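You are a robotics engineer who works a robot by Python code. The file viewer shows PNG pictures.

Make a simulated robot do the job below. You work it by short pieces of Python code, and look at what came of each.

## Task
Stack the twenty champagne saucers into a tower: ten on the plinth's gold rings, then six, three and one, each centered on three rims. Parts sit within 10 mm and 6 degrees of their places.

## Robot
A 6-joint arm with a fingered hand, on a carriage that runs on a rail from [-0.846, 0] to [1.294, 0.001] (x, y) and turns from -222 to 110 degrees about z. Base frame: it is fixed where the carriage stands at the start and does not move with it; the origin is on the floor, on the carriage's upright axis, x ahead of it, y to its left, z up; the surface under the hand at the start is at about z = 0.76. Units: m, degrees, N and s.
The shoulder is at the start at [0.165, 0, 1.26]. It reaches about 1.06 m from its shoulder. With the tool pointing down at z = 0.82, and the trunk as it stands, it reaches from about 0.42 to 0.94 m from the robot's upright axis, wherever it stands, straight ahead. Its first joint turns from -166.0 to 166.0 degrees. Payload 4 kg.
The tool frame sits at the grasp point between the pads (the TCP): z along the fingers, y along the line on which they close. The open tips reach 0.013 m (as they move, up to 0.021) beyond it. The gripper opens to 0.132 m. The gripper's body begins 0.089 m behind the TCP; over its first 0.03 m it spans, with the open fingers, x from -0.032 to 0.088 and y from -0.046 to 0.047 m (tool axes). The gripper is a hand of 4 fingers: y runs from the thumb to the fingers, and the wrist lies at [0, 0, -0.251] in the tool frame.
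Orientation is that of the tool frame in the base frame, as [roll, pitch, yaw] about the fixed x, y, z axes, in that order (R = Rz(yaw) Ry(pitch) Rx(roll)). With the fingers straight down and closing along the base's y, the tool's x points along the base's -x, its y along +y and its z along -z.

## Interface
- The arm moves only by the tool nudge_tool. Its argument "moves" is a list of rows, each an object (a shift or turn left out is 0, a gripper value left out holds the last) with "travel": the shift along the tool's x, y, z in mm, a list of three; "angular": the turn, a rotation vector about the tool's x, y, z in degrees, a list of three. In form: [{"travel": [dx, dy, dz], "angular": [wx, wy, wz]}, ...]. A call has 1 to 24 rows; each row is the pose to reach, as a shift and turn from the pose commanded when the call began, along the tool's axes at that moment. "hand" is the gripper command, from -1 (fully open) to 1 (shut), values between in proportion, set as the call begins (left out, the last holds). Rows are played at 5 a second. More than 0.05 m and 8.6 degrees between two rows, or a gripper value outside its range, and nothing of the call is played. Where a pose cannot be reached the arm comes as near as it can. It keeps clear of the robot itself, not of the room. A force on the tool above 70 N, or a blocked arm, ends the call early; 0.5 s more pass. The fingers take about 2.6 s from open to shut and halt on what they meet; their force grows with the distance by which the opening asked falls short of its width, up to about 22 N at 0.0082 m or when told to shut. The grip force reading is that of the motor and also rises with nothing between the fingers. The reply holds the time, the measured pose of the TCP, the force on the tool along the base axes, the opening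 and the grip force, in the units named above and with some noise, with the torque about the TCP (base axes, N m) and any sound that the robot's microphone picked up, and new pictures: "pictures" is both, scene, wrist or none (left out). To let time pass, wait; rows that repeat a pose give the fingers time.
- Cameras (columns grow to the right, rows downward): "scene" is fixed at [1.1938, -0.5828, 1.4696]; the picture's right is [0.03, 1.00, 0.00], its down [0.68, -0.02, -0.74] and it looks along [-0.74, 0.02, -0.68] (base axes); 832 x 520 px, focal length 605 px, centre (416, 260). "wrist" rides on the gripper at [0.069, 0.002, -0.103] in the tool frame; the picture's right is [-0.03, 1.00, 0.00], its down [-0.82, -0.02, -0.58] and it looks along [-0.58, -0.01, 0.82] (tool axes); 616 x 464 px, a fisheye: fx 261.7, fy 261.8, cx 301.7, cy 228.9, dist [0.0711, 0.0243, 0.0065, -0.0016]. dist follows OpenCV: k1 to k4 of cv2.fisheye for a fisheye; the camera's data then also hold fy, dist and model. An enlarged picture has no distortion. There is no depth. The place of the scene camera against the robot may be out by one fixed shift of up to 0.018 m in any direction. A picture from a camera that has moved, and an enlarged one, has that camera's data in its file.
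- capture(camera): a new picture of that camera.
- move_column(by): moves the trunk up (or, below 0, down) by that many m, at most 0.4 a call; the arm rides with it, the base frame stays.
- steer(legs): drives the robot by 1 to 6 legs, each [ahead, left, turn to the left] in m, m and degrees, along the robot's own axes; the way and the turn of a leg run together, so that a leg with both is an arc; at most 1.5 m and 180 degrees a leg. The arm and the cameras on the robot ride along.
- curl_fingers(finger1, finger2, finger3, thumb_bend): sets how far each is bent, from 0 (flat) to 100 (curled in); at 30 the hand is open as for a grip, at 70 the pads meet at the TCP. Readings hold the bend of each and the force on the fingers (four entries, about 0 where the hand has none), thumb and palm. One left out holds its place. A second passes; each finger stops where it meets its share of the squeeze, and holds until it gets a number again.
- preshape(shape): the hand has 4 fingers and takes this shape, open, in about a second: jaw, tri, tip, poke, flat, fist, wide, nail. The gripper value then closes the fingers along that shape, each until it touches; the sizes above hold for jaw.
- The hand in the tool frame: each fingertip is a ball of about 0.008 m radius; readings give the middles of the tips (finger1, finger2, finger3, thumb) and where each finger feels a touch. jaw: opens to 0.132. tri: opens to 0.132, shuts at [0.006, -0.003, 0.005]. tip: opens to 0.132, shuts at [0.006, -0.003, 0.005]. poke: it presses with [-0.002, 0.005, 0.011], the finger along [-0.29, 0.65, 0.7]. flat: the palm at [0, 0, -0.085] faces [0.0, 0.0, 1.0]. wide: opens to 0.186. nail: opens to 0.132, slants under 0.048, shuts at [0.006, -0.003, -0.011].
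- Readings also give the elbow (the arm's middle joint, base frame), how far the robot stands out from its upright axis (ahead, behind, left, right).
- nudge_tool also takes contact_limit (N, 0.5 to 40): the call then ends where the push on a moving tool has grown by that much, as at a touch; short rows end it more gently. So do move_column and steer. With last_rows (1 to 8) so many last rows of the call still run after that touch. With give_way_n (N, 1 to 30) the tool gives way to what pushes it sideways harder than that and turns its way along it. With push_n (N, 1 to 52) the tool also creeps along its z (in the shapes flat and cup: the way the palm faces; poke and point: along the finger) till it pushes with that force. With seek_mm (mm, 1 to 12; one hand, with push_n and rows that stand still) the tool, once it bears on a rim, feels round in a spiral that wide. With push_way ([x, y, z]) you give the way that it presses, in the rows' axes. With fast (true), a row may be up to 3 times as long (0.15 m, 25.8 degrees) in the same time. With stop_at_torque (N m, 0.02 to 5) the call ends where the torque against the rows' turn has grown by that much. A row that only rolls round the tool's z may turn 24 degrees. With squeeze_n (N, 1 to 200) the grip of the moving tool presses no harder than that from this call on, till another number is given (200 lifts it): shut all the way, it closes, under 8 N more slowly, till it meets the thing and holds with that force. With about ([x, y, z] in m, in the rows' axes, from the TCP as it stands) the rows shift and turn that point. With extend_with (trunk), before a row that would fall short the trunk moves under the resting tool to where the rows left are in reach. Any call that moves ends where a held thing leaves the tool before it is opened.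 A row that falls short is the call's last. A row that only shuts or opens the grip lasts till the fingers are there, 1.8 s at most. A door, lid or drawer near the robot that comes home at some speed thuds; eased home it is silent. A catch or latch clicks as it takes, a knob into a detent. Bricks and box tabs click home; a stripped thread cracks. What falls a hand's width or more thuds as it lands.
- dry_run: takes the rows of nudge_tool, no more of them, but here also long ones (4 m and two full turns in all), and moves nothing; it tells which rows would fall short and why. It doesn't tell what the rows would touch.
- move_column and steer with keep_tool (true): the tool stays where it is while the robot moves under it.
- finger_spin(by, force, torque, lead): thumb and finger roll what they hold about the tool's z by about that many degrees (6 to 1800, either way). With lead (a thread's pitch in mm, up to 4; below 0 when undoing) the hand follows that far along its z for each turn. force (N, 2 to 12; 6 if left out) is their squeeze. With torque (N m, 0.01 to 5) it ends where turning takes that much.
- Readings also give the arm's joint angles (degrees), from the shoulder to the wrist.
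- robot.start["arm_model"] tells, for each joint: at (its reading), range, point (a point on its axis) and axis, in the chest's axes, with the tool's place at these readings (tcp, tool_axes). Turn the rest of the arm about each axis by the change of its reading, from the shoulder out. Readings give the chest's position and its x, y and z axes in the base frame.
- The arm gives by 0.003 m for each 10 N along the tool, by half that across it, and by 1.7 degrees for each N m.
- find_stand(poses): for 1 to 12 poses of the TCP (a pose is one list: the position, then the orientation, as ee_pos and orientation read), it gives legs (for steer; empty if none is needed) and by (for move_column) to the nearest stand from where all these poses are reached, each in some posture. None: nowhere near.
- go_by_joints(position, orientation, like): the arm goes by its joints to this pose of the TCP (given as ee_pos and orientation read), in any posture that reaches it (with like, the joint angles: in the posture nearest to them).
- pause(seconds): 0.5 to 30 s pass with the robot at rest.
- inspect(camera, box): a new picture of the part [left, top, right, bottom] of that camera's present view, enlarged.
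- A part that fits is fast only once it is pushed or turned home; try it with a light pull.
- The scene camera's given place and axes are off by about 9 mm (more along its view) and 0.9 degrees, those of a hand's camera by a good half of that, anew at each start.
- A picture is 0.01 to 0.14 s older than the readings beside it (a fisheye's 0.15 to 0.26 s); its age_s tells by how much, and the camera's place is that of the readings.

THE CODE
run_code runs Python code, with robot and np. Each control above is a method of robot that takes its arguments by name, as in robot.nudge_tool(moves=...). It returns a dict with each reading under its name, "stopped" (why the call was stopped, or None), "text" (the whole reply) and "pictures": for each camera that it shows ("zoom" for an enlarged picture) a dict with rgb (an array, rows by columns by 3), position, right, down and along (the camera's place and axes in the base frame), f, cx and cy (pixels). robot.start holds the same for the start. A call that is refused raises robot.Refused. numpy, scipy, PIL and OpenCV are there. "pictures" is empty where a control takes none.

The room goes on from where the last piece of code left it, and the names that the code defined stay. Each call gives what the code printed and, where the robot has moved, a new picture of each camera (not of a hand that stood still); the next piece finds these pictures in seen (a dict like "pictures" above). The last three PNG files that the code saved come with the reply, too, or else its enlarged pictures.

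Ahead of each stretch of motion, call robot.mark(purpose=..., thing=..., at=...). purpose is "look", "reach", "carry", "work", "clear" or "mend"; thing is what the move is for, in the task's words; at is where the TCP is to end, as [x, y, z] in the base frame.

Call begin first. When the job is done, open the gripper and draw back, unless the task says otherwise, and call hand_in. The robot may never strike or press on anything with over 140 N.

Request:
begin()

```text
The code runs in /workdir/runs/start0.
time_s: 0.0
ee_pos: [0.2849, -0.4666, 0.9902]
orientation: [180.0, 0.0, -180.0]
wrist_force: [0.3, 0.1, 0.0]
moment: [0.0, -0.01, 0.02]
grip_width: 0.132
grip_force: 0.0
shape: jaw
bend: [30.0, 30.0, 30.0, 30.0]
finger forces: [0.0, 0.1, 0.1, 0.0, 0.0, 0.0]
fingertips: [[0.0173, 0.0739, 0.0054], [-0.0181, 0.0736, 0.0055], [-0.0183, -0.0746, 0.0049], [0.0175, -0.0739, 0.0049]]
joint angles: [75.5, 38.1, 0.0, 117.8, 0.0, 24.1, -165.5]
elbow: [0.2397, -0.2852, 1.5693]
trunk travel left (down, up): [-0.574, 0.054]
robot x, y, heading: [-0.0008, -0.0008, -0.1]
stands out: [1.524, 1.076, 0.238, 0.551]
chest position: [0.1641, 0.0009, 1.2593]
chest axes: [[1.0, 0.0, 0.0], [0.0, 1.0, 0.0], [0.0, 0.0, 1.0]]
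at 0 s; pictures: scene, wrist
```

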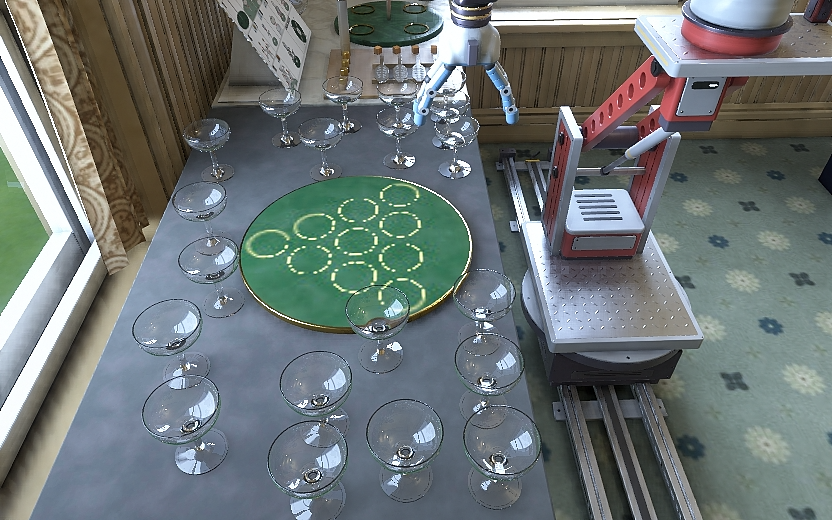

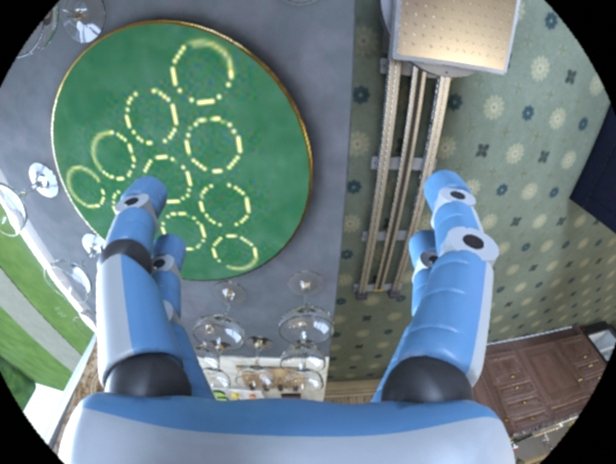

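```python
import json
s=robot.start
for k,v in s.items():
    if k!='pictures': print(k, v)
for c,p in s['pictures'].items():
    print(c,{k:(v if k!='rgb' else v.shape) for k,v in p.items()})
print([m for m in dir(robot) if not m.startswith('_')])
r=robot.inspect(camera='scene',box=[170,50,500,257])
print({k:(v if k!='rgb' else v.shape) for k,v in r['pictures']['zoom'].items()})
r=robot.inspect(camera='scene',box=[120,250,560,520])
```

```text
stopped None
text time_s: 0.0
ee_pos: [0.2849, -0.4666, 0.9902]
orientation: [180.0, 0.0, -180.0]
wrist_force: [0.3, 0.1, 0.0]
moment: [0.0, -0.01, 0.02]
grip_width: 0.132
grip_force: 0.0
shape: jaw
bend: [30.0, 30.0, 30.0, 30.0]
finger forces: [0.0, 0.1, 0.1, 0.0, 0.0, 0.0]
fingertips: [[0.0173, 0.0739, 0.0054], [-0.0181, 0.0736, 0.0055], [-0.0183, -0.0746, 0.0049], [0.0175, -0.0739, 0.0049]]
joint angles: [75.5, 38.1, 0.0, 117.8, 0.0, 24.1, -165.5]
elbow: [0.2397, -0.2852, 1.5693]
trunk travel left (down, up): [-0.574, 0.054]
robot x, y, heading: [-0.0008, -0.0008, -0.1]
stands out: [1.524, 1.076, 0.238, 0.551]
chest position: [0.1641, 0.0009, 1.2593]
chest axes: [[1.0, 0.0, 0.0], [0.0, 1.0, 0.0], [0.0, 0.0, 1.0]]
time_s 0.0
ee_pos [0.2849, -0.4666, 0.9902]
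orientation [180.0, 0.0, -180.0]
wrist_force [0.3, 0.1, 0.0]
moment [0.0, -0.01, 0.02]
grip_width 0.132
grip_force 0.0
shape jaw
bend [30.0, 30.0, 30.0, 30.0]
finger forces [0.0, 0.1, 0.1, 0.0, 0.0, 0.0]
fingertips [[0.0173, 0.0739, 0.0054], [-0.0181, 0.0736, 0.0055], [-0.0183, -0.0746, 0.0049], [0.0175, -0.0739, 0.0049]]
joint angles [75.5, 38.1, 0.0, 117.8, 0.0, 24.1, -165.5]
elbow [0.2397, -0.2852, 1.5693]
trunk travel left (down, up) [-0.574, 0.054]
robot x, y, heading [-0.0008, -0.0008, -0.1]
stands out [1.524, 1.076, 0.238, 0.551]
chest position [0.1641, 0.0009, 1.2593]
chest axes [[1.0, 0.0, 0.0], [0.0, 1.0, 0.0], [0.0, 0.0, 1.0]]
arm_model {'at': [75.52, 38.12, 0.0, 117.82, 0.0, 24.06, -165.52], 'range': [[-164.0, 164.0], [-84.0, 118.0], [0.0, 0.0], [2.0, 147.0], [-164.0, 164.0], [-115.0, 115.0], [-172.0, 172.0]], 'point': [[0.0, 0.0, -0.1625], [0.0, 0.0, 0.0], [0.0196, -0.076, 0.1001], [0.0733, -0.2839, 0.3088], [0.0948, -0.3668, 0.2153], [0.1208, -0.4677, -0.0182], [0.1208, -0.4677, -0.0882]], 'axis': [[0.0, 0.0, -1.0], [0.9682, 0.2501, 0.0], [0.0, 0.0, 0.0], [0.9682, 0.2501, 0.0], [0.102, -0.3947, -0.9131], [0.9682, 0.2501, 0.0], [0.0, 0.0001, -1.0]], 'slides': [False, False, False, False, False, False, False], 'tcp': [0.1208, -0.4677, -0.2695], 'tool_axes': [[-1.0, 0.0, 0.0], [0.0, 1.0, 0.0001], [0.0, 0.0001, -1.0]]}
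scene {'position': array([ 1.1938, -0.5828,  1.4696]), 'right': array([0.03  , 0.9996, 0.    ]), 'down': array([ 0.6752, -0.0202, -0.7373]), 'along': array([-0.737 ,  0.0221, -0.6755]), 'f': 604.9, 'cx': 416.0, 'cy': 260.0, 'age_s': 0.045, 'rgb': (520, 832, 3)}
wrist {'position': array([ 0.2157, -0.4653,  1.0932]), 'right': array([0.0242, 0.9997, 0.0012]), 'down': array([ 0.8158, -0.0204,  0.578 ]), 'along': array([ 0.5778, -0.0131, -0.816 ]), 'f': 261.7, 'cx': 301.7, 'cy': 228.9, 'fy': 261.8, 'dist': array([ 0.0711,  0.0243,  0.0065, -0.0016]), 'model': 'fisheye', 'age_s': 0.202, 'rgb': (464, 616, 3)}
['Refused', 'start']
{'position': array([ 1.1938, -0.5828,  1.4696]), 'right': array([0.03  , 0.9996, 0.    ]), 'down': array([ 0.6752, -0.0202, -0.7373]), 'along': array([-0.737 ,  0.0221, -0.6755]), 'f': 1519.5, 'cx': 619.5, 'cy': 527.5, 'age_s': 0.045, 'rgb': (520, 832, 3)}
at 0 s; pictures: 002_zoom.png, 003_zoom.png
```

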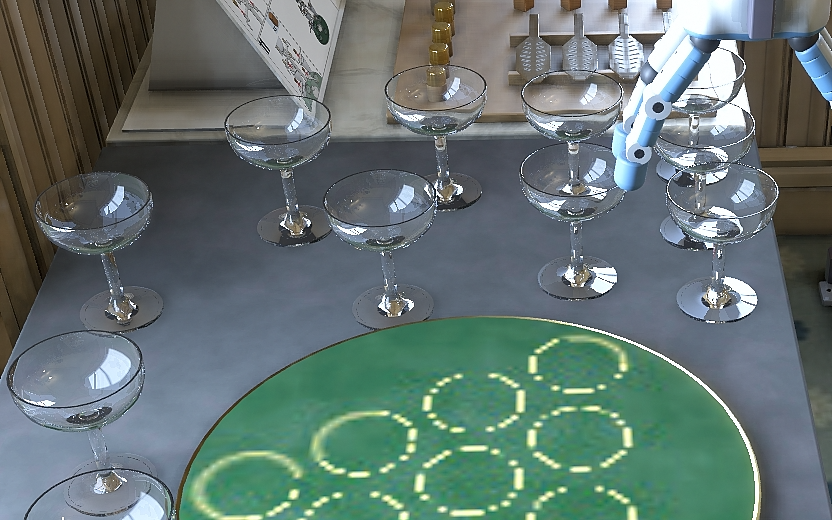

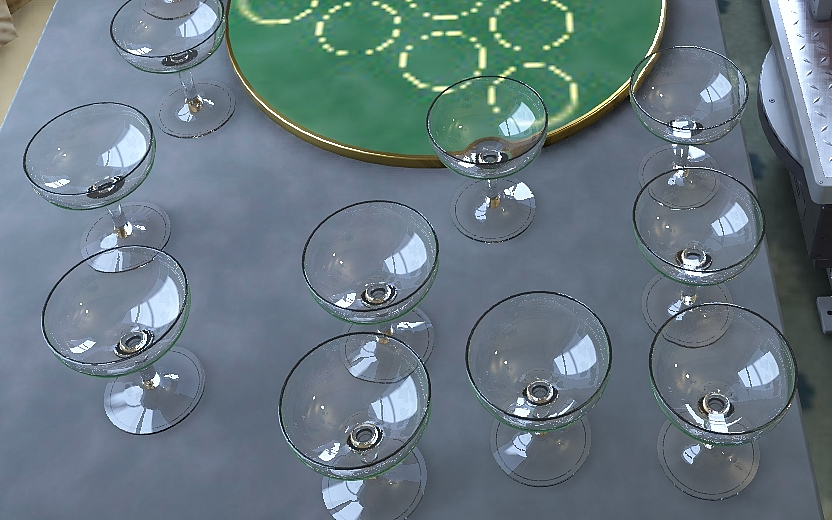

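```python
import cv2, os, time
from PIL import Image
from scipy.spatial.transform import Rotation as Rot
from scipy.optimize import least_squares
from scipy import ndimage as ndi
SC=dict(robot.start['pictures']['scene'])
def mosaic(x0,y0,x1,y1,k=6):
    W=int((x1-x0)*k);H=int((y1-y0)*k)
    out=np.zeros((H,W,3),np.uint8)
    bw,bh=832/k,520/k
    xs=np.arange(x0,x1,bw-4); ys=np.arange(y0,y1,bh-4)
    F=SC['f']*k; CX=(SC['cx']-x0)*k; CY=(SC['cy']-y0)*k
    for y in ys:
        for x in xs:
            xx=min(x,832-bw); yy=min(y,520-bh)
            z=robot.inspect(camera='scene',box=[xx,yy,xx+bw,yy+bh])['pictures']['zoom']
            s=F/z['f']
            M=np.array([[s,0,CX-s*z['cx']],[0,s,CY-s*z['cy']]])
            w=cv2.warpAffine(z['rgb'],M,(W,H),flags=cv2.INTER_LINEAR)
            m=cv2.warpAffine(np.full((520,832),255,np.uint8),M,(W,H),flags=cv2.INTER_LINEAR)==255
            out[m]=w[m]
    c=dict(SC); c.update(rgb=out,f=F,cx=CX,cy=CY)
    return c
t=time.time()
M0=mosaic(120,55,560,520)
print(time.time()-t, M0['rgb'].shape)
Image.fromarray(M0['rgb']).save('m0.jpg',quality=95)
Image.fromarray(M0['rgb'][1900:2790,1300:2640]).save('a.png')
Image.fromarray(M0['rgb'][0:800,900:2300]).save('b.png')
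Image.fromarray(M0['rgb'][680:1750,680:2200]).save('c.png')
```

```text
21.376720428466797 (2790, 2640, 3)
at 0 s; pictures: a.png, b.png, c.png
```

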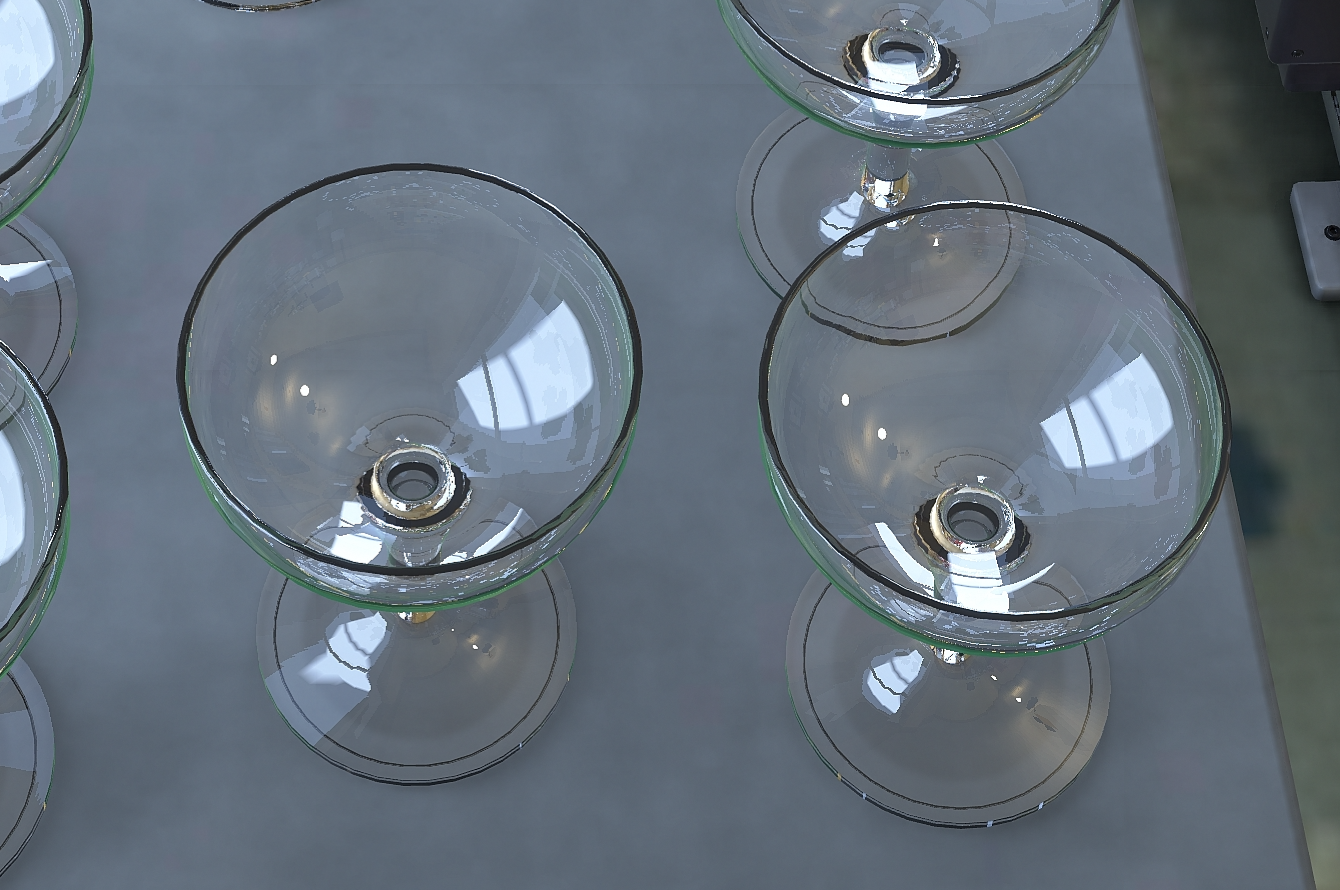

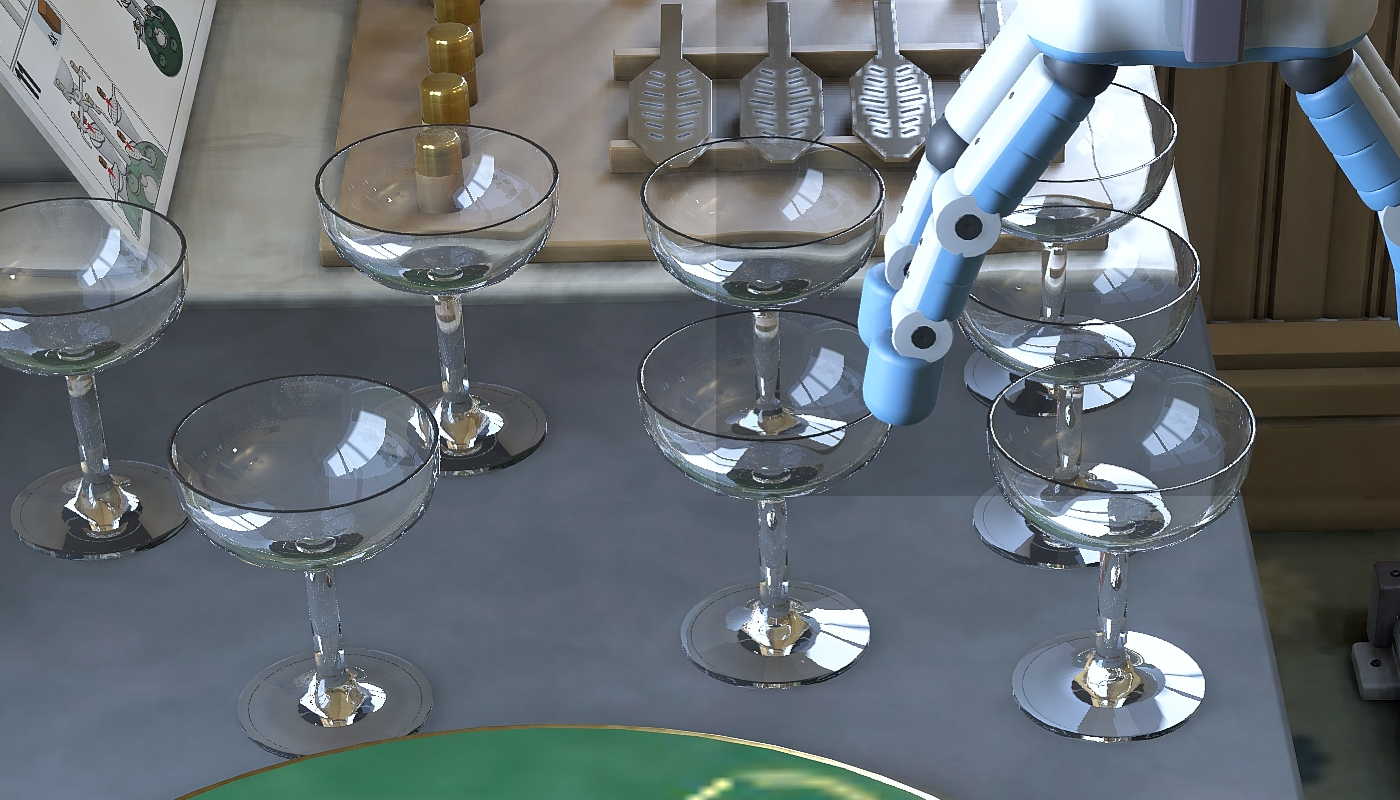

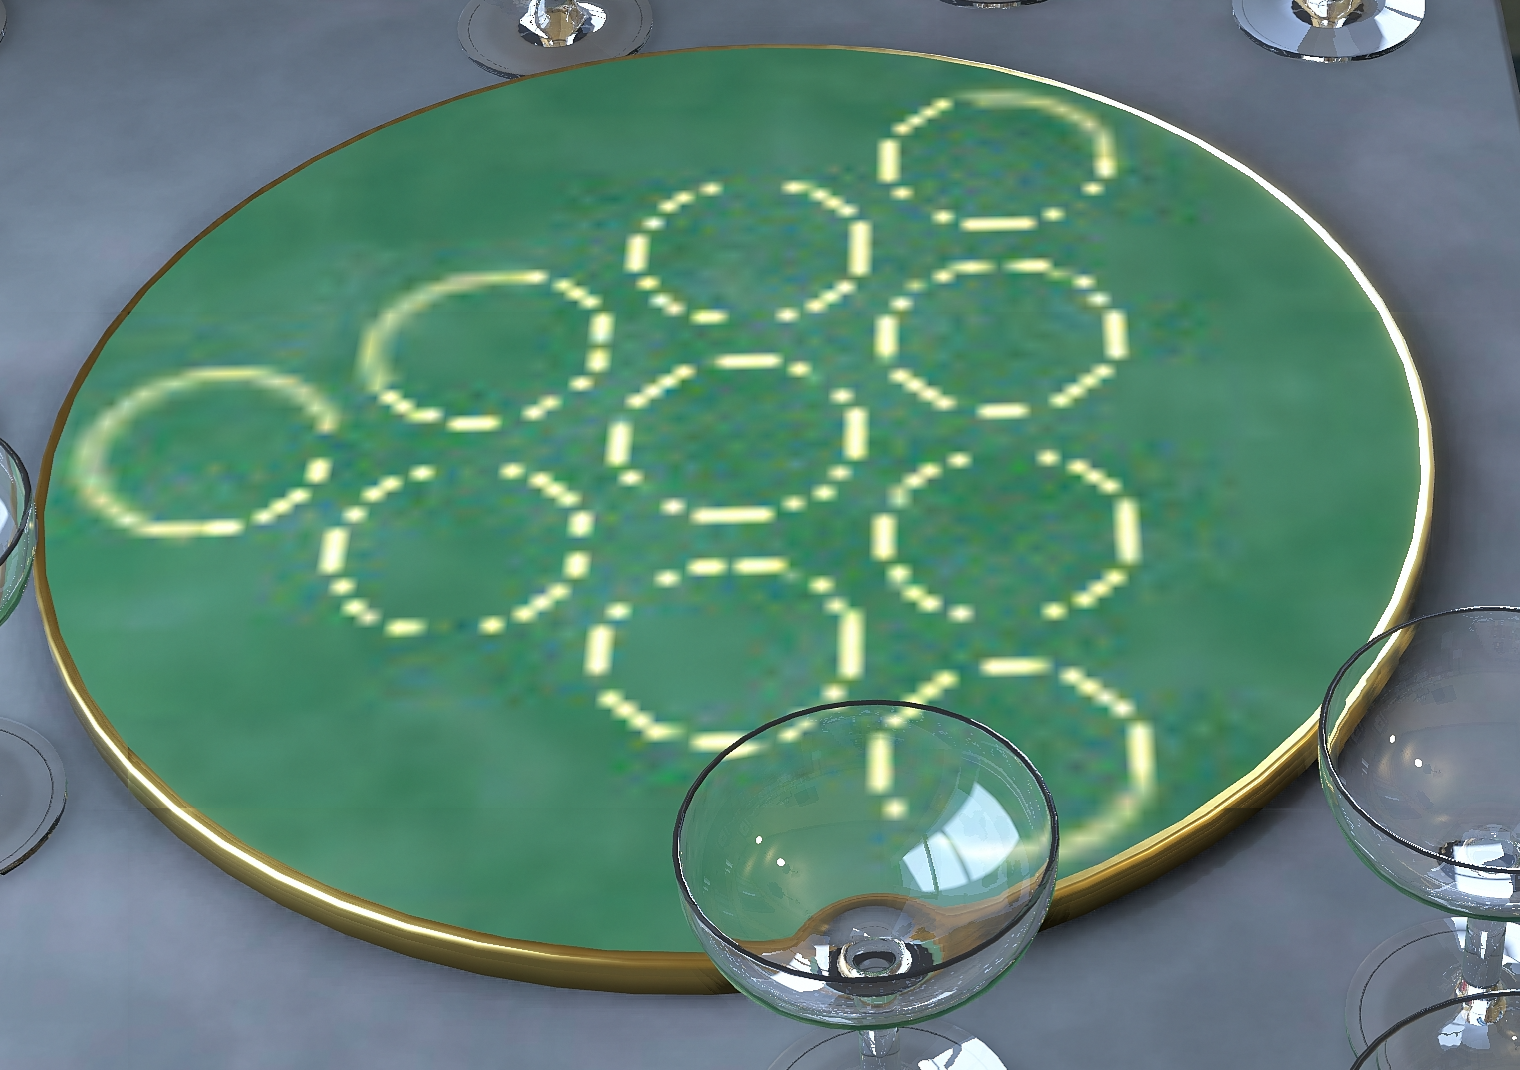

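```python
def axes(c):
    A=np.array([c['right'],c['down'],c['along']],float)
    u,_,vt=np.linalg.svd(A); return u@vt
def proj(c,P):
    P=np.atleast_2d(P); q=(P-c['position'])@axes(c).T
    if c.get('model')=='fisheye':
        r=np.hypot(q[:,0],q[:,1]); th=np.arctan2(r,q[:,2]); k=c['dist']
        td=th*(1+k[0]*th**2+k[1]*th**4+k[2]*th**6+k[3]*th**8); s=td/np.maximum(r,1e-9)
        return np.c_[c['f']*q[:,0]*s+c['cx'],c['fy']*q[:,1]*s+c['cy']]
    return np.c_[c['f']*q[:,0]/q[:,2]+c['cx'],c['f']*q[:,1]/q[:,2]+c['cy']]
def ray(c,uv):
    uv=np.atleast_2d(np.array(uv,float))
    if c.get('model')=='fisheye':
        x=(uv[:,0]-c['cx'])/c['f']; y=(uv[:,1]-c['cy'])/c['fy']; td=np.hypot(x,y); th=td.copy(); k=c['dist']
        for _ in range(30): th=td/(1+k[0]*th**2+k[1]*th**4+k[2]*th**6+k[3]*th**8)*.5+th*.5
        s=np.sin(th)/np.maximum(td,1e-9); d=np.c_[x*s,y*s,np.cos(th)]
    else:
        d=np.c_[(uv[:,0]-c['cx'])/c['f'],(uv[:,1]-c['cy'])/c['f'],np.ones(len(uv))]
    d=d@axes(c); return d/np.linalg.norm(d,axis=1)[:,None]
def onz(c,uv,z):
    d=ray(c,uv); t=(z-c['position'][2])/d[:,2]; return c['position']+d*t[:,None]
def circ(x,y,z,R,n=120):
    a=np.linspace(0,2*np.pi,n,endpoint=False); return np.c_[x+R*np.cos(a),y+R*np.sin(a),np.full(n,z)]
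def ridge(c,sig=1.5):
    key='rid%g'%sig
    if key not in c:
        g=np.log(c['rgb'].astype(np.float32).mean(2)+10)
        k=int(sig*8)|1
        cl=cv2.morphologyEx(cv2.GaussianBlur(g,(0,0),sig*.6),cv2.MORPH_BLACKHAT,cv2.getStructuringElement(cv2.MORPH_ELLIPSE,(k,k)))
        c[key]=cv2.GaussianBlur(np.minimum(cl,0.7),(0,0),sig*.6)
    return c[key]
def samp(im,uv): return ndi.map_coordinates(im,[uv[...,1],uv[...,0]],order=1,mode='constant')
def fit_rim(c,x,y,z,R,span=0.012,dR=0.004,sig=1.8,step=0.0007):
    im=ridge(c,sig); imb=cv2.GaussianBlur(im,(0,0),1.5) if 'b%g'%sig not in c else c['b%g'%sig]; c['b%g'%sig]=imb
    best=(-1,)
    g=np.arange(-span,span+1e-9,step); X,Y=np.meshgrid(g,g); off=np.c_[X.ravel(),Y.ravel(),0*X.ravel()]
    for r in np.arange(R-dR,R+dR+1e-9,step):
        P=circ(x,y,z,r,60)[None]+off[:,None]
        s=np.sqrt(np.maximum(samp(imb,proj(c,P.reshape(-1,3))),0)).reshape(len(off),-1).mean(1); i=s.argmax()
        if s[i]>best[0]: best=(s[i],x+off[i,0],y+off[i,1],r)
    p=np.array(best[1:])
    for w in (5,3):
        uv=proj(c,circ(p[0],p[1],z,p[2],180)); t=np.roll(uv,-1,0)-np.roll(uv,1,0); n=np.c_[t[:,1],-t[:,0]]; n/=np.linalg.norm(n,axis=1)[:,None]
        d=np.arange(-w,w+.01,.25); v=samp(im,uv[:,None]+n[:,None]*d[None,:,None]); i=v.argmax(1); ok=(v.max(1)>0.08)&(i>0)&(i<len(d)-1)
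        pts=(uv+n*d[i][:,None])[ok]
        if len(pts)<15: return np.r_[p,0,0],pts
        Q=onz(c,pts,z)
        f=lambda p:np.hypot(Q[:,0]-p[0],Q[:,1]-p[1])-p[2]
        p=least_squares(f,p,loss='cauchy',f_scale=0.0002).x
    inl=abs(f(p))<0.0005
    return np.r_[p,inl.sum(),best[0]],pts[inl]
px=[(207,131),(279,97),(320,129),(343,85),(397,87),(397,118),(457,126),(450,99),(447,78),(200,197),(208,256),(167,324),(181,407),(316,380),(307,454),(378,308),(404,432),(484,291),(489,360),(501,439)]
ZR=0.875
G=[];GP=[]
for i,u in enumerate(px):
    P=onz(SC,u,ZR)[0]; p,pts=fit_rim(M0,P[0],P[1],ZR,0.042,dR=0.003); G.append(p);GP.append(pts); print(i,p.round(4))
G=np.array(G)
def draw(c,curves,name,box=None,scale=1,pts=None):
    im=c['rgb'].copy()
    for cv_ in curves:
        for u in proj(c,cv_): 
            if np.all(abs(u)<1e4): cv2.circle(im,(int(round(u[0])),int(round(u[1]))),max(1,int(1/scale)),(255,0,0),-1)
    if box: im=im[box[1]:box[3],box[0]:box[2]]
    if scale!=1: im=cv2.resize(im,None,fx=scale,fy=scale,interpolation=cv2.INTER_AREA if scale<1 else cv2.INTER_CUBIC)
    Image.fromarray(im).save(name)
draw(M0,[circ(g[0],g[1],ZR,g[2],40) for g in G]+[circ(g[0],g[1],0.76,0.033,40) for g in G],'a.png',scale=0.5)
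```

```text
0 [ 1.659e-01 -9.513e-01  4.200e-02  1.110e+02  3.431e-01]
1 [ 4.160e-02 -8.285e-01  4.220e-02  1.790e+02  6.019e-01]
2 [ 1.682e-01 -7.344e-01  4.220e-02  1.800e+02  5.058e-01]
3 [-1.180e-02 -7.027e-01  4.220e-02  1.740e+02  6.268e-01]
4 [ 1.400e-03 -5.875e-01  4.220e-02  1.720e+02  5.809e-01]
5 [ 1.297e-01 -5.862e-01  4.230e-02  1.330e+02  4.142e-01]
6 [ 1.649e-01 -4.742e-01  4.220e-02  1.350e+02  4.819e-01]
7 [ 5.800e-02 -4.819e-01  4.220e-02  9.700e+01  4.120e-01]
8 [-4.550e-02 -4.835e-01  4.490e-02  5.300e+01  3.181e-01]
9 [ 3.798e-01 -9.147e-01  4.210e-02  1.770e+02  6.602e-01]
10 [ 5.256e-01 -8.672e-01  4.220e-02  1.780e+02  7.140e-01]
11 [ 6.565e-01 -8.923e-01  4.210e-02  1.760e+02  7.220e-01]
12 [ 7.841e-01 -8.414e-01  4.220e-02  1.720e+02  6.955e-01]
13 [ 7.525e-01 -6.894e-01  4.220e-02  1.800e+02  7.525e-01]
14 [ 8.524e-01 -6.888e-01  4.220e-02  1.710e+02  7.292e-01]
15 [ 6.380e-01 -6.176e-01  4.220e-02  1.800e+02  6.684e-01]
16 [ 8.268e-01 -5.841e-01  4.230e-02  1.750e+02  7.177e-01]
17 [ 6.110e-01 -4.712e-01  4.230e-02  1.680e+02  6.494e-01]
18 [ 7.303e-01 -4.783e-01  4.220e-02  1.660e+02  6.815e-01]
19 [ 8.386e-01 -4.773e-01  4.230e-02  1.500e+02  6.798e-01]
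at 0 s; pictures: a.png
```

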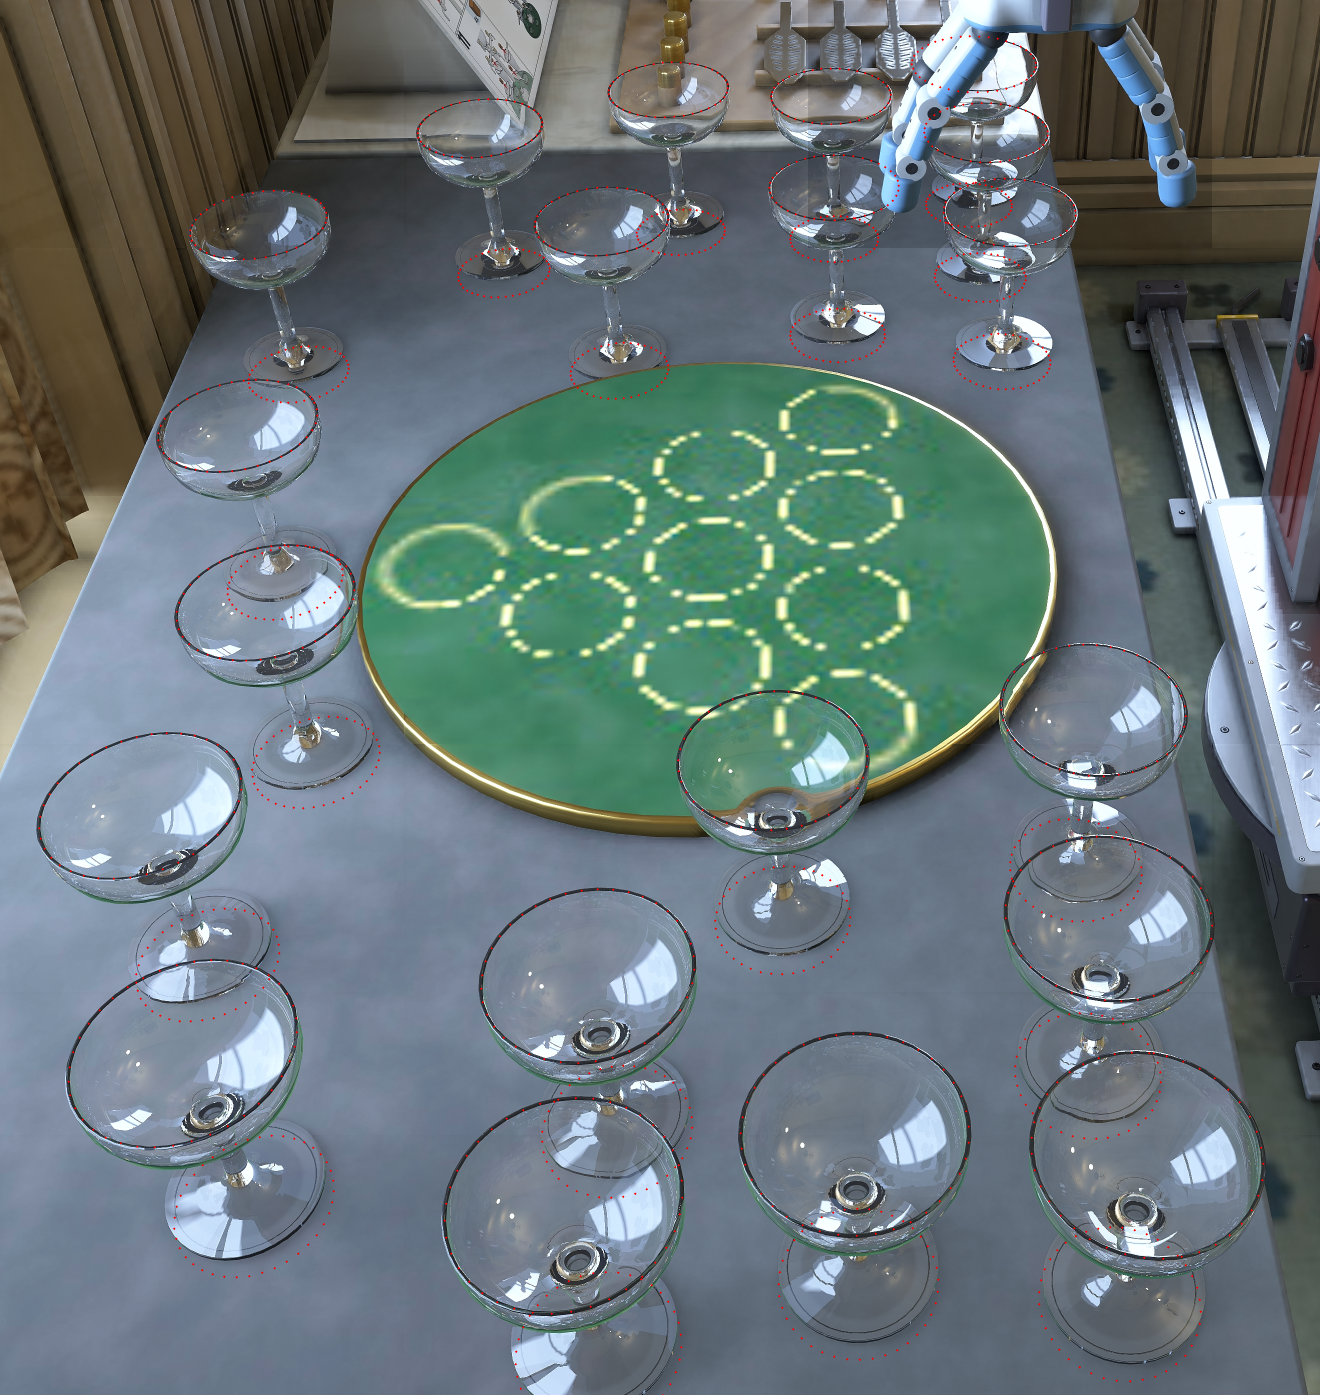

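```python
np.set_printoptions(suppress=True,precision=4,linewidth=150)
# camera tilt from equal rims
use=[1,2,3,4,5,6,9,10,11,12,13,14,15,16,17,18,19]
def recam(c,w=(0,0,0),t=(0,0,0)):
    d=dict(c); A=axes(c)@Rot.from_rotvec(w).as_matrix().T
    d['right'],d['down'],d['along']=A; d['position']=np.array(c['position'])+t; return d
def f(p):
    c=recam(M0,[p[0],p[1],0]); out=[]
    for k,i in enumerate(use):
        Q=onz(c,GP[i],ZR); out.append(np.hypot(Q[:,0]-p[3+2*k],Q[:,1]-p[4+2*k])-p[2])
    return np.concatenate(out)
r=least_squares(f,np.r_[0,0,.042,G[use,:2].ravel()],loss='soft_l1',f_scale=2e-4); print(np.degrees(r.x[:2]),r.x[2],f(r.x).std())
# feet : inner dark circle
for i in [16,19,12,15,10,18]:
    best=[]
    for z in np.arange(0.76,0.79,0.0005):
        for R in np.arange(0.025,0.034,0.0002):
            best.append((np.sqrt(samp(ridge(M0,1.2),proj(M0,circ(G[i,0],G[i,1],z,R)))).mean(),z,R))
    best.sort(reverse=True); print(i,np.array(best[:3]).ravel())
# rings
rp=[(400,194),(401,225),(401,258),(402,295),(358,210),(356,241),(354,277),(314,226),(310,260),(267,243)]
rgb=M0['rgb'].astype(np.float32); yel=np.clip((rgb[...,0]-110)/100,0,1)*(rgb[...,0]>rgb[...,2]+25)
ZP=0.787; RG=[]
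for u in rp:
    P=onz(SC,u,ZP)[0]; v,uu=np.nonzero(yel>0.5); Q=onz(M0,np.c_[uu,v],ZP); d=np.hypot(*(Q-P)[:,:2].T); Q=Q[(d>0.026)&(d<0.042)]
    g=lambda p:np.hypot(Q[:,0]-p[0],Q[:,1]-p[1])-p[2]
    p=least_squares(g,[P[0],P[1],.034],loss='cauchy',f_scale=0.001).x; RG.append(p); print(p)
RG=np.array(RG)
from scipy.spatial.distance import pdist
d=pdist(RG[:,:2]); print(np.sort(d)[:18])
W0=dict(robot.start['pictures']['wrist'])
draw(W0,[circ(g[0],g[1],ZP,g[2],16) for g in RG]+[circ(g[0],g[1],ZR,g[2],16) for g in G],'a.png',scale=2)
```

```text
[-0.0836 -0.0036] 0.04221069121061452 0.00016680538660563698
16 [0.4751 0.7745 0.0288 0.4572 0.774  0.0288 0.4518 0.7745 0.029 ]
19 [0.418  0.7745 0.0288 0.4176 0.775  0.029  0.4018 0.774  0.0286]
12 [0.4231 0.775  0.033  0.4195 0.7755 0.0332 0.4167 0.7755 0.033 ]
15 [0.4729 0.775  0.029  0.4528 0.7745 0.029  0.4485 0.775  0.0288]
10 [0.4591 0.775  0.029  0.426  0.775  0.0292 0.4232 0.775  0.0288]
18 [0.358  0.775  0.0288 0.3514 0.775  0.029  0.3401 0.7745 0.0288]
[ 0.2656 -0.5863  0.0342]
[ 0.3535 -0.5858  0.0345]
[ 0.4413 -0.5854  0.0347]
[ 0.5292 -0.5851  0.0345]
[ 0.3098 -0.6624  0.0345]
[ 0.3976 -0.6621  0.0345]
[ 0.4862 -0.6615  0.0347]
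[ 0.3549 -0.7381  0.0343]
[ 0.4424 -0.7381  0.0345]
[ 0.3988 -0.8137  0.0345]
[0.0871 0.0873 0.0874 0.0875 0.0876 0.0878 0.0879 0.0879 0.0879 0.088  0.0881 0.0881 0.0882 0.0883 0.0883 0.0883 0.0883 0.0887]
at 0 s; pictures: a.png
```

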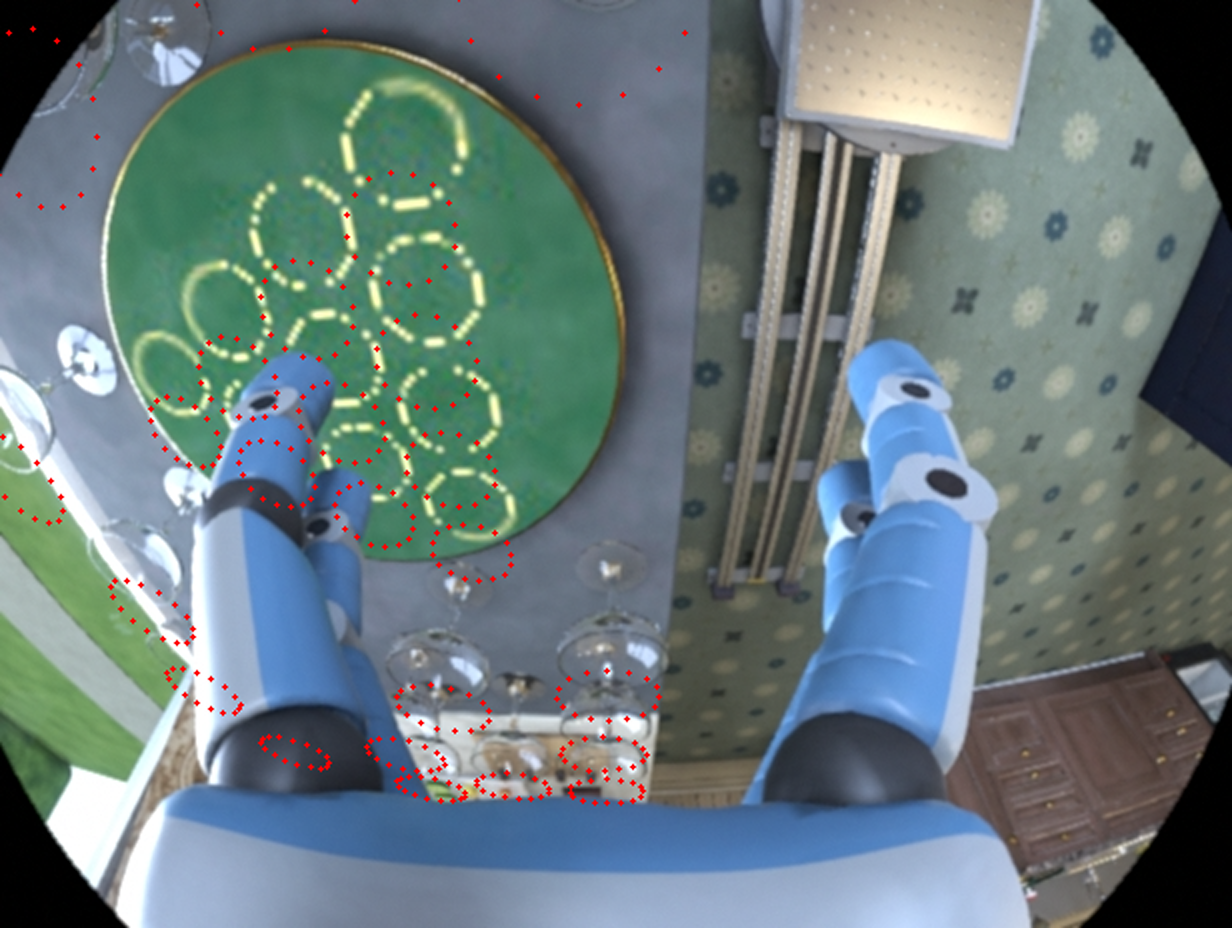

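```python
z=robot.inspect(camera='wrist',box=[40,10,330,290])['pictures']['zoom']; WZ0=dict(z)
print({k:v for k,v in z.items() if k!='rgb'})
Image.fromarray(z['rgb']).save('a.png')
z=robot.inspect(camera='scene',box=[400,30,539,130])['pictures']['zoom']; H0=dict(z)
def T_of(r): return np.array(r['ee_pos']),Rot.from_euler('xyz',r['orientation'],degrees=True).as_matrix()
p0,R0=T_of(robot.start)
tips=p0+np.array(robot.start['fingertips'])@R0.T
print(tips, proj(z,tips))
draw(z,[tips]+[circ(t[0],t[1],t[2],0.008,12) for t in tips],'b.png',scale=2)
```

```text
{'position': array([ 0.2157, -0.4653,  1.0932]), 'right': array([0.0242, 0.9997, 0.0012]), 'down': array([ 0.8158, -0.0204,  0.578 ]), 'along': array([ 0.5778, -0.0131, -0.816 ]), 'f': 250.5, 'cx': 537.0, 'cy': 537.0, 'age_s': 0.202}
[[ 0.2676 -0.3927  0.9848]
 [ 0.303  -0.393   0.9847]
 [ 0.3032 -0.5412  0.9853]
 [ 0.2674 -0.5405  0.9853]] [[640.9338 353.2291]
 [656.6075 407.3615]
 [185.3482 412.8922]
 [182.945  358.0836]]
at 0 s; pictures: a.png, b.png
```

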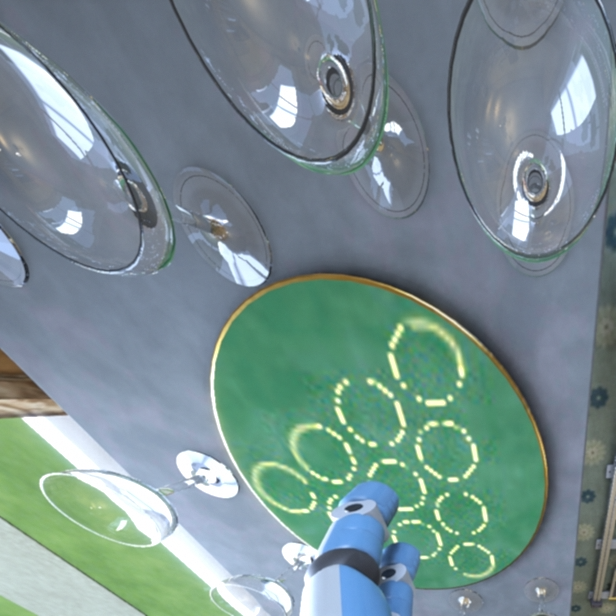

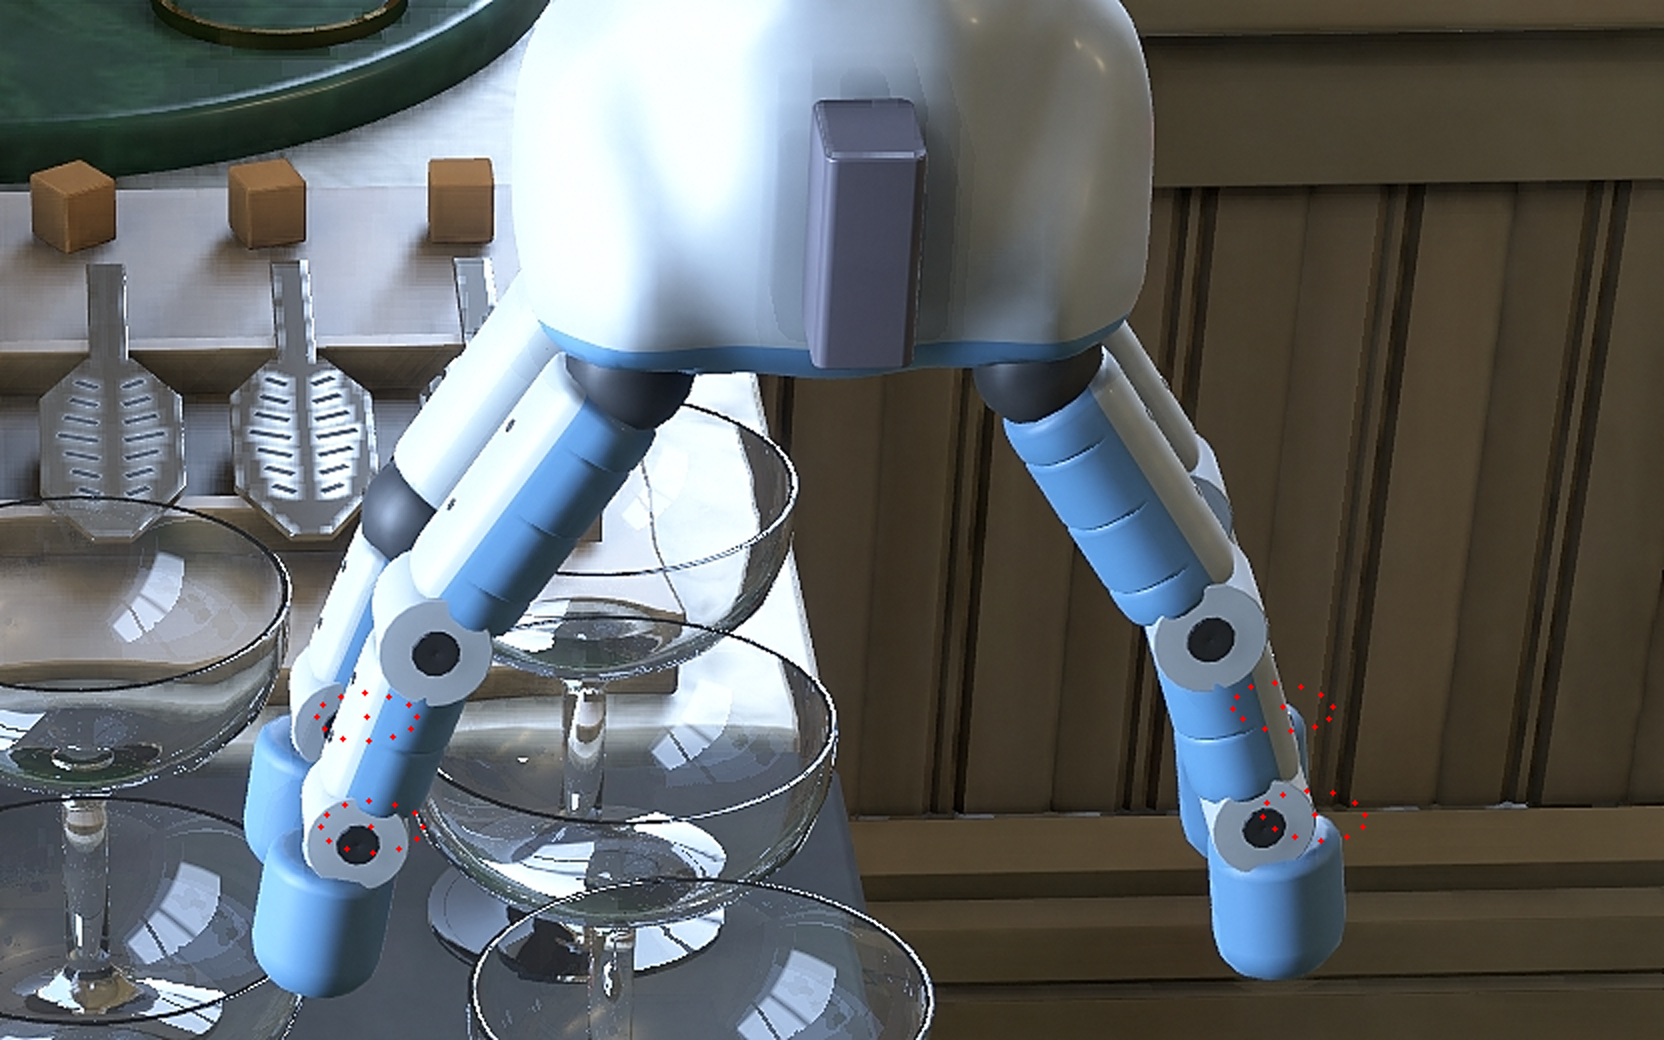

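```python
def yellow_pts(c,th=0.5):
    rgb=c['rgb'].astype(np.float32); y=(rgb[...,0]>165)&(rgb[...,0]>rgb[...,2]+25)&(rgb[...,1]>=rgb[...,0]-6)
    v,u=np.nonzero(y); return np.c_[u,v].astype(float)
WZ1=dict(robot.inspect(camera='wrist',box=[60,25,275,280])['pictures']['zoom'])
for c in (WZ0,WZ1):
    print(c['f'],c['cx'],c['cy'],c['rgb'].shape)
Q=onz(WZ1,yellow_pts(WZ1),0.77)
import matplotlib; matplotlib.use('Agg'); import matplotlib.pyplot as plt
plt.figure(figsize=(8,8)); plt.plot(Q[:,0],Q[:,1],'.',ms=1)
for g in RG: P=circ(g[0],g[1],0,g[2]); plt.plot(P[:,0],P[:,1],'r',lw=.5)
plt.axis('equal'); plt.xlim(.15,.7); plt.ylim(-.95,-.4); plt.grid(); plt.savefig('a.png'); plt.close()
```

```text
250.5 537.0 537.0 (616, 616, 3)
425.9 631.9 509.2 (616, 616, 3)
Traceback (most recent call last):
  File "code6", line 8, in <module>
    import matplotlib; matplotlib.use('Agg'); import matplotlib.pyplot as plt
    ^^^^^^^^^^^^^^^^^
ModuleNotFoundError: No module named 'matplotlib'
at 0 s; pictures: 030_zoom.png
```

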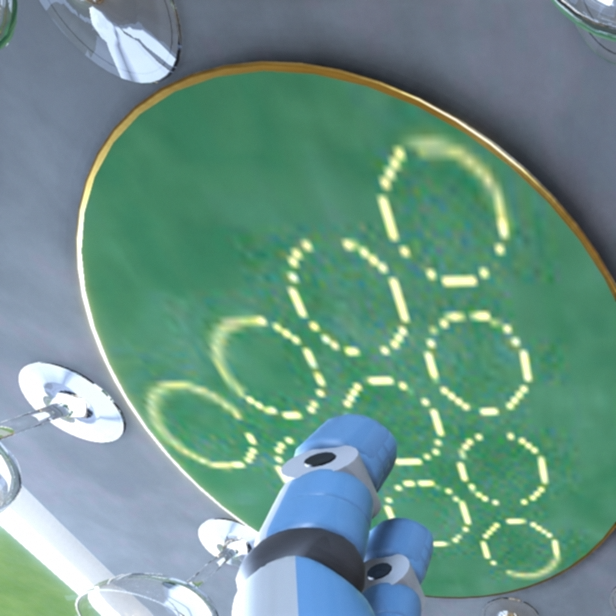

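```python
wp={0:(443,211),1:(479,363),2:(503,469),3:(520,548),4:(348,297),5:(392,420),6:(427,513),7:(268,366),9:(200,425)}
YP=yellow_pts(WZ1); RW={};RWP={}
for i,u in wp.items():
    P=onz(WZ1,u,0.77)[0]; Q=onz(WZ1,YP,0.77); d=np.hypot(*(Q-P)[:,:2].T); m=(d>0.026)&(d<0.044); Q=Q[m]
    g=lambda p:np.hypot(Q[:,0]-p[0],Q[:,1]-p[1])-p[2]
    p=least_squares(g,[P[0],P[1],.034],loss='cauchy',f_scale=0.001).x; RW[i]=p; RWP[i]=YP[m][abs(g(p))<0.003]; print(i,p,p-RG[i])
for u in [(535,130),(290,50),(108,508),(60,170)]:
    print(onz(WZ0,u,0.86))
```

```text
0 [ 0.2184 -0.5822  0.0357] [-0.0472  0.0041  0.0014]
1 [ 0.3096 -0.5823  0.0358] [-0.0439  0.0035  0.0013]
2 [ 0.4005 -0.5825  0.036 ] [-0.0409  0.0029  0.0012]
3 [ 0.4906 -0.5827  0.0355] [-0.0386  0.0025  0.001 ]
4 [ 0.2633 -0.6617  0.0359] [-0.0465  0.0007  0.0014]
5 [ 0.3543 -0.6617  0.0357] [-0.0433  0.0004  0.0012]
6 [ 0.4457 -0.6618  0.0358] [-0.0405 -0.0003  0.0012]
7 [ 0.3093 -0.7403  0.0356] [-0.0456 -0.0022  0.0013]
9 [ 0.354  -0.8187  0.0355] [-0.0448 -0.005   0.001 ]
[[ 0.1163 -0.4637  0.86  ]]
[[ 0.0917 -0.5805  0.86  ]]
[[ 0.3322 -0.9193  0.86  ]]
[[ 0.1228 -0.7296  0.86  ]]
at 0 s; pictures: none, as the robot has not moved
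```

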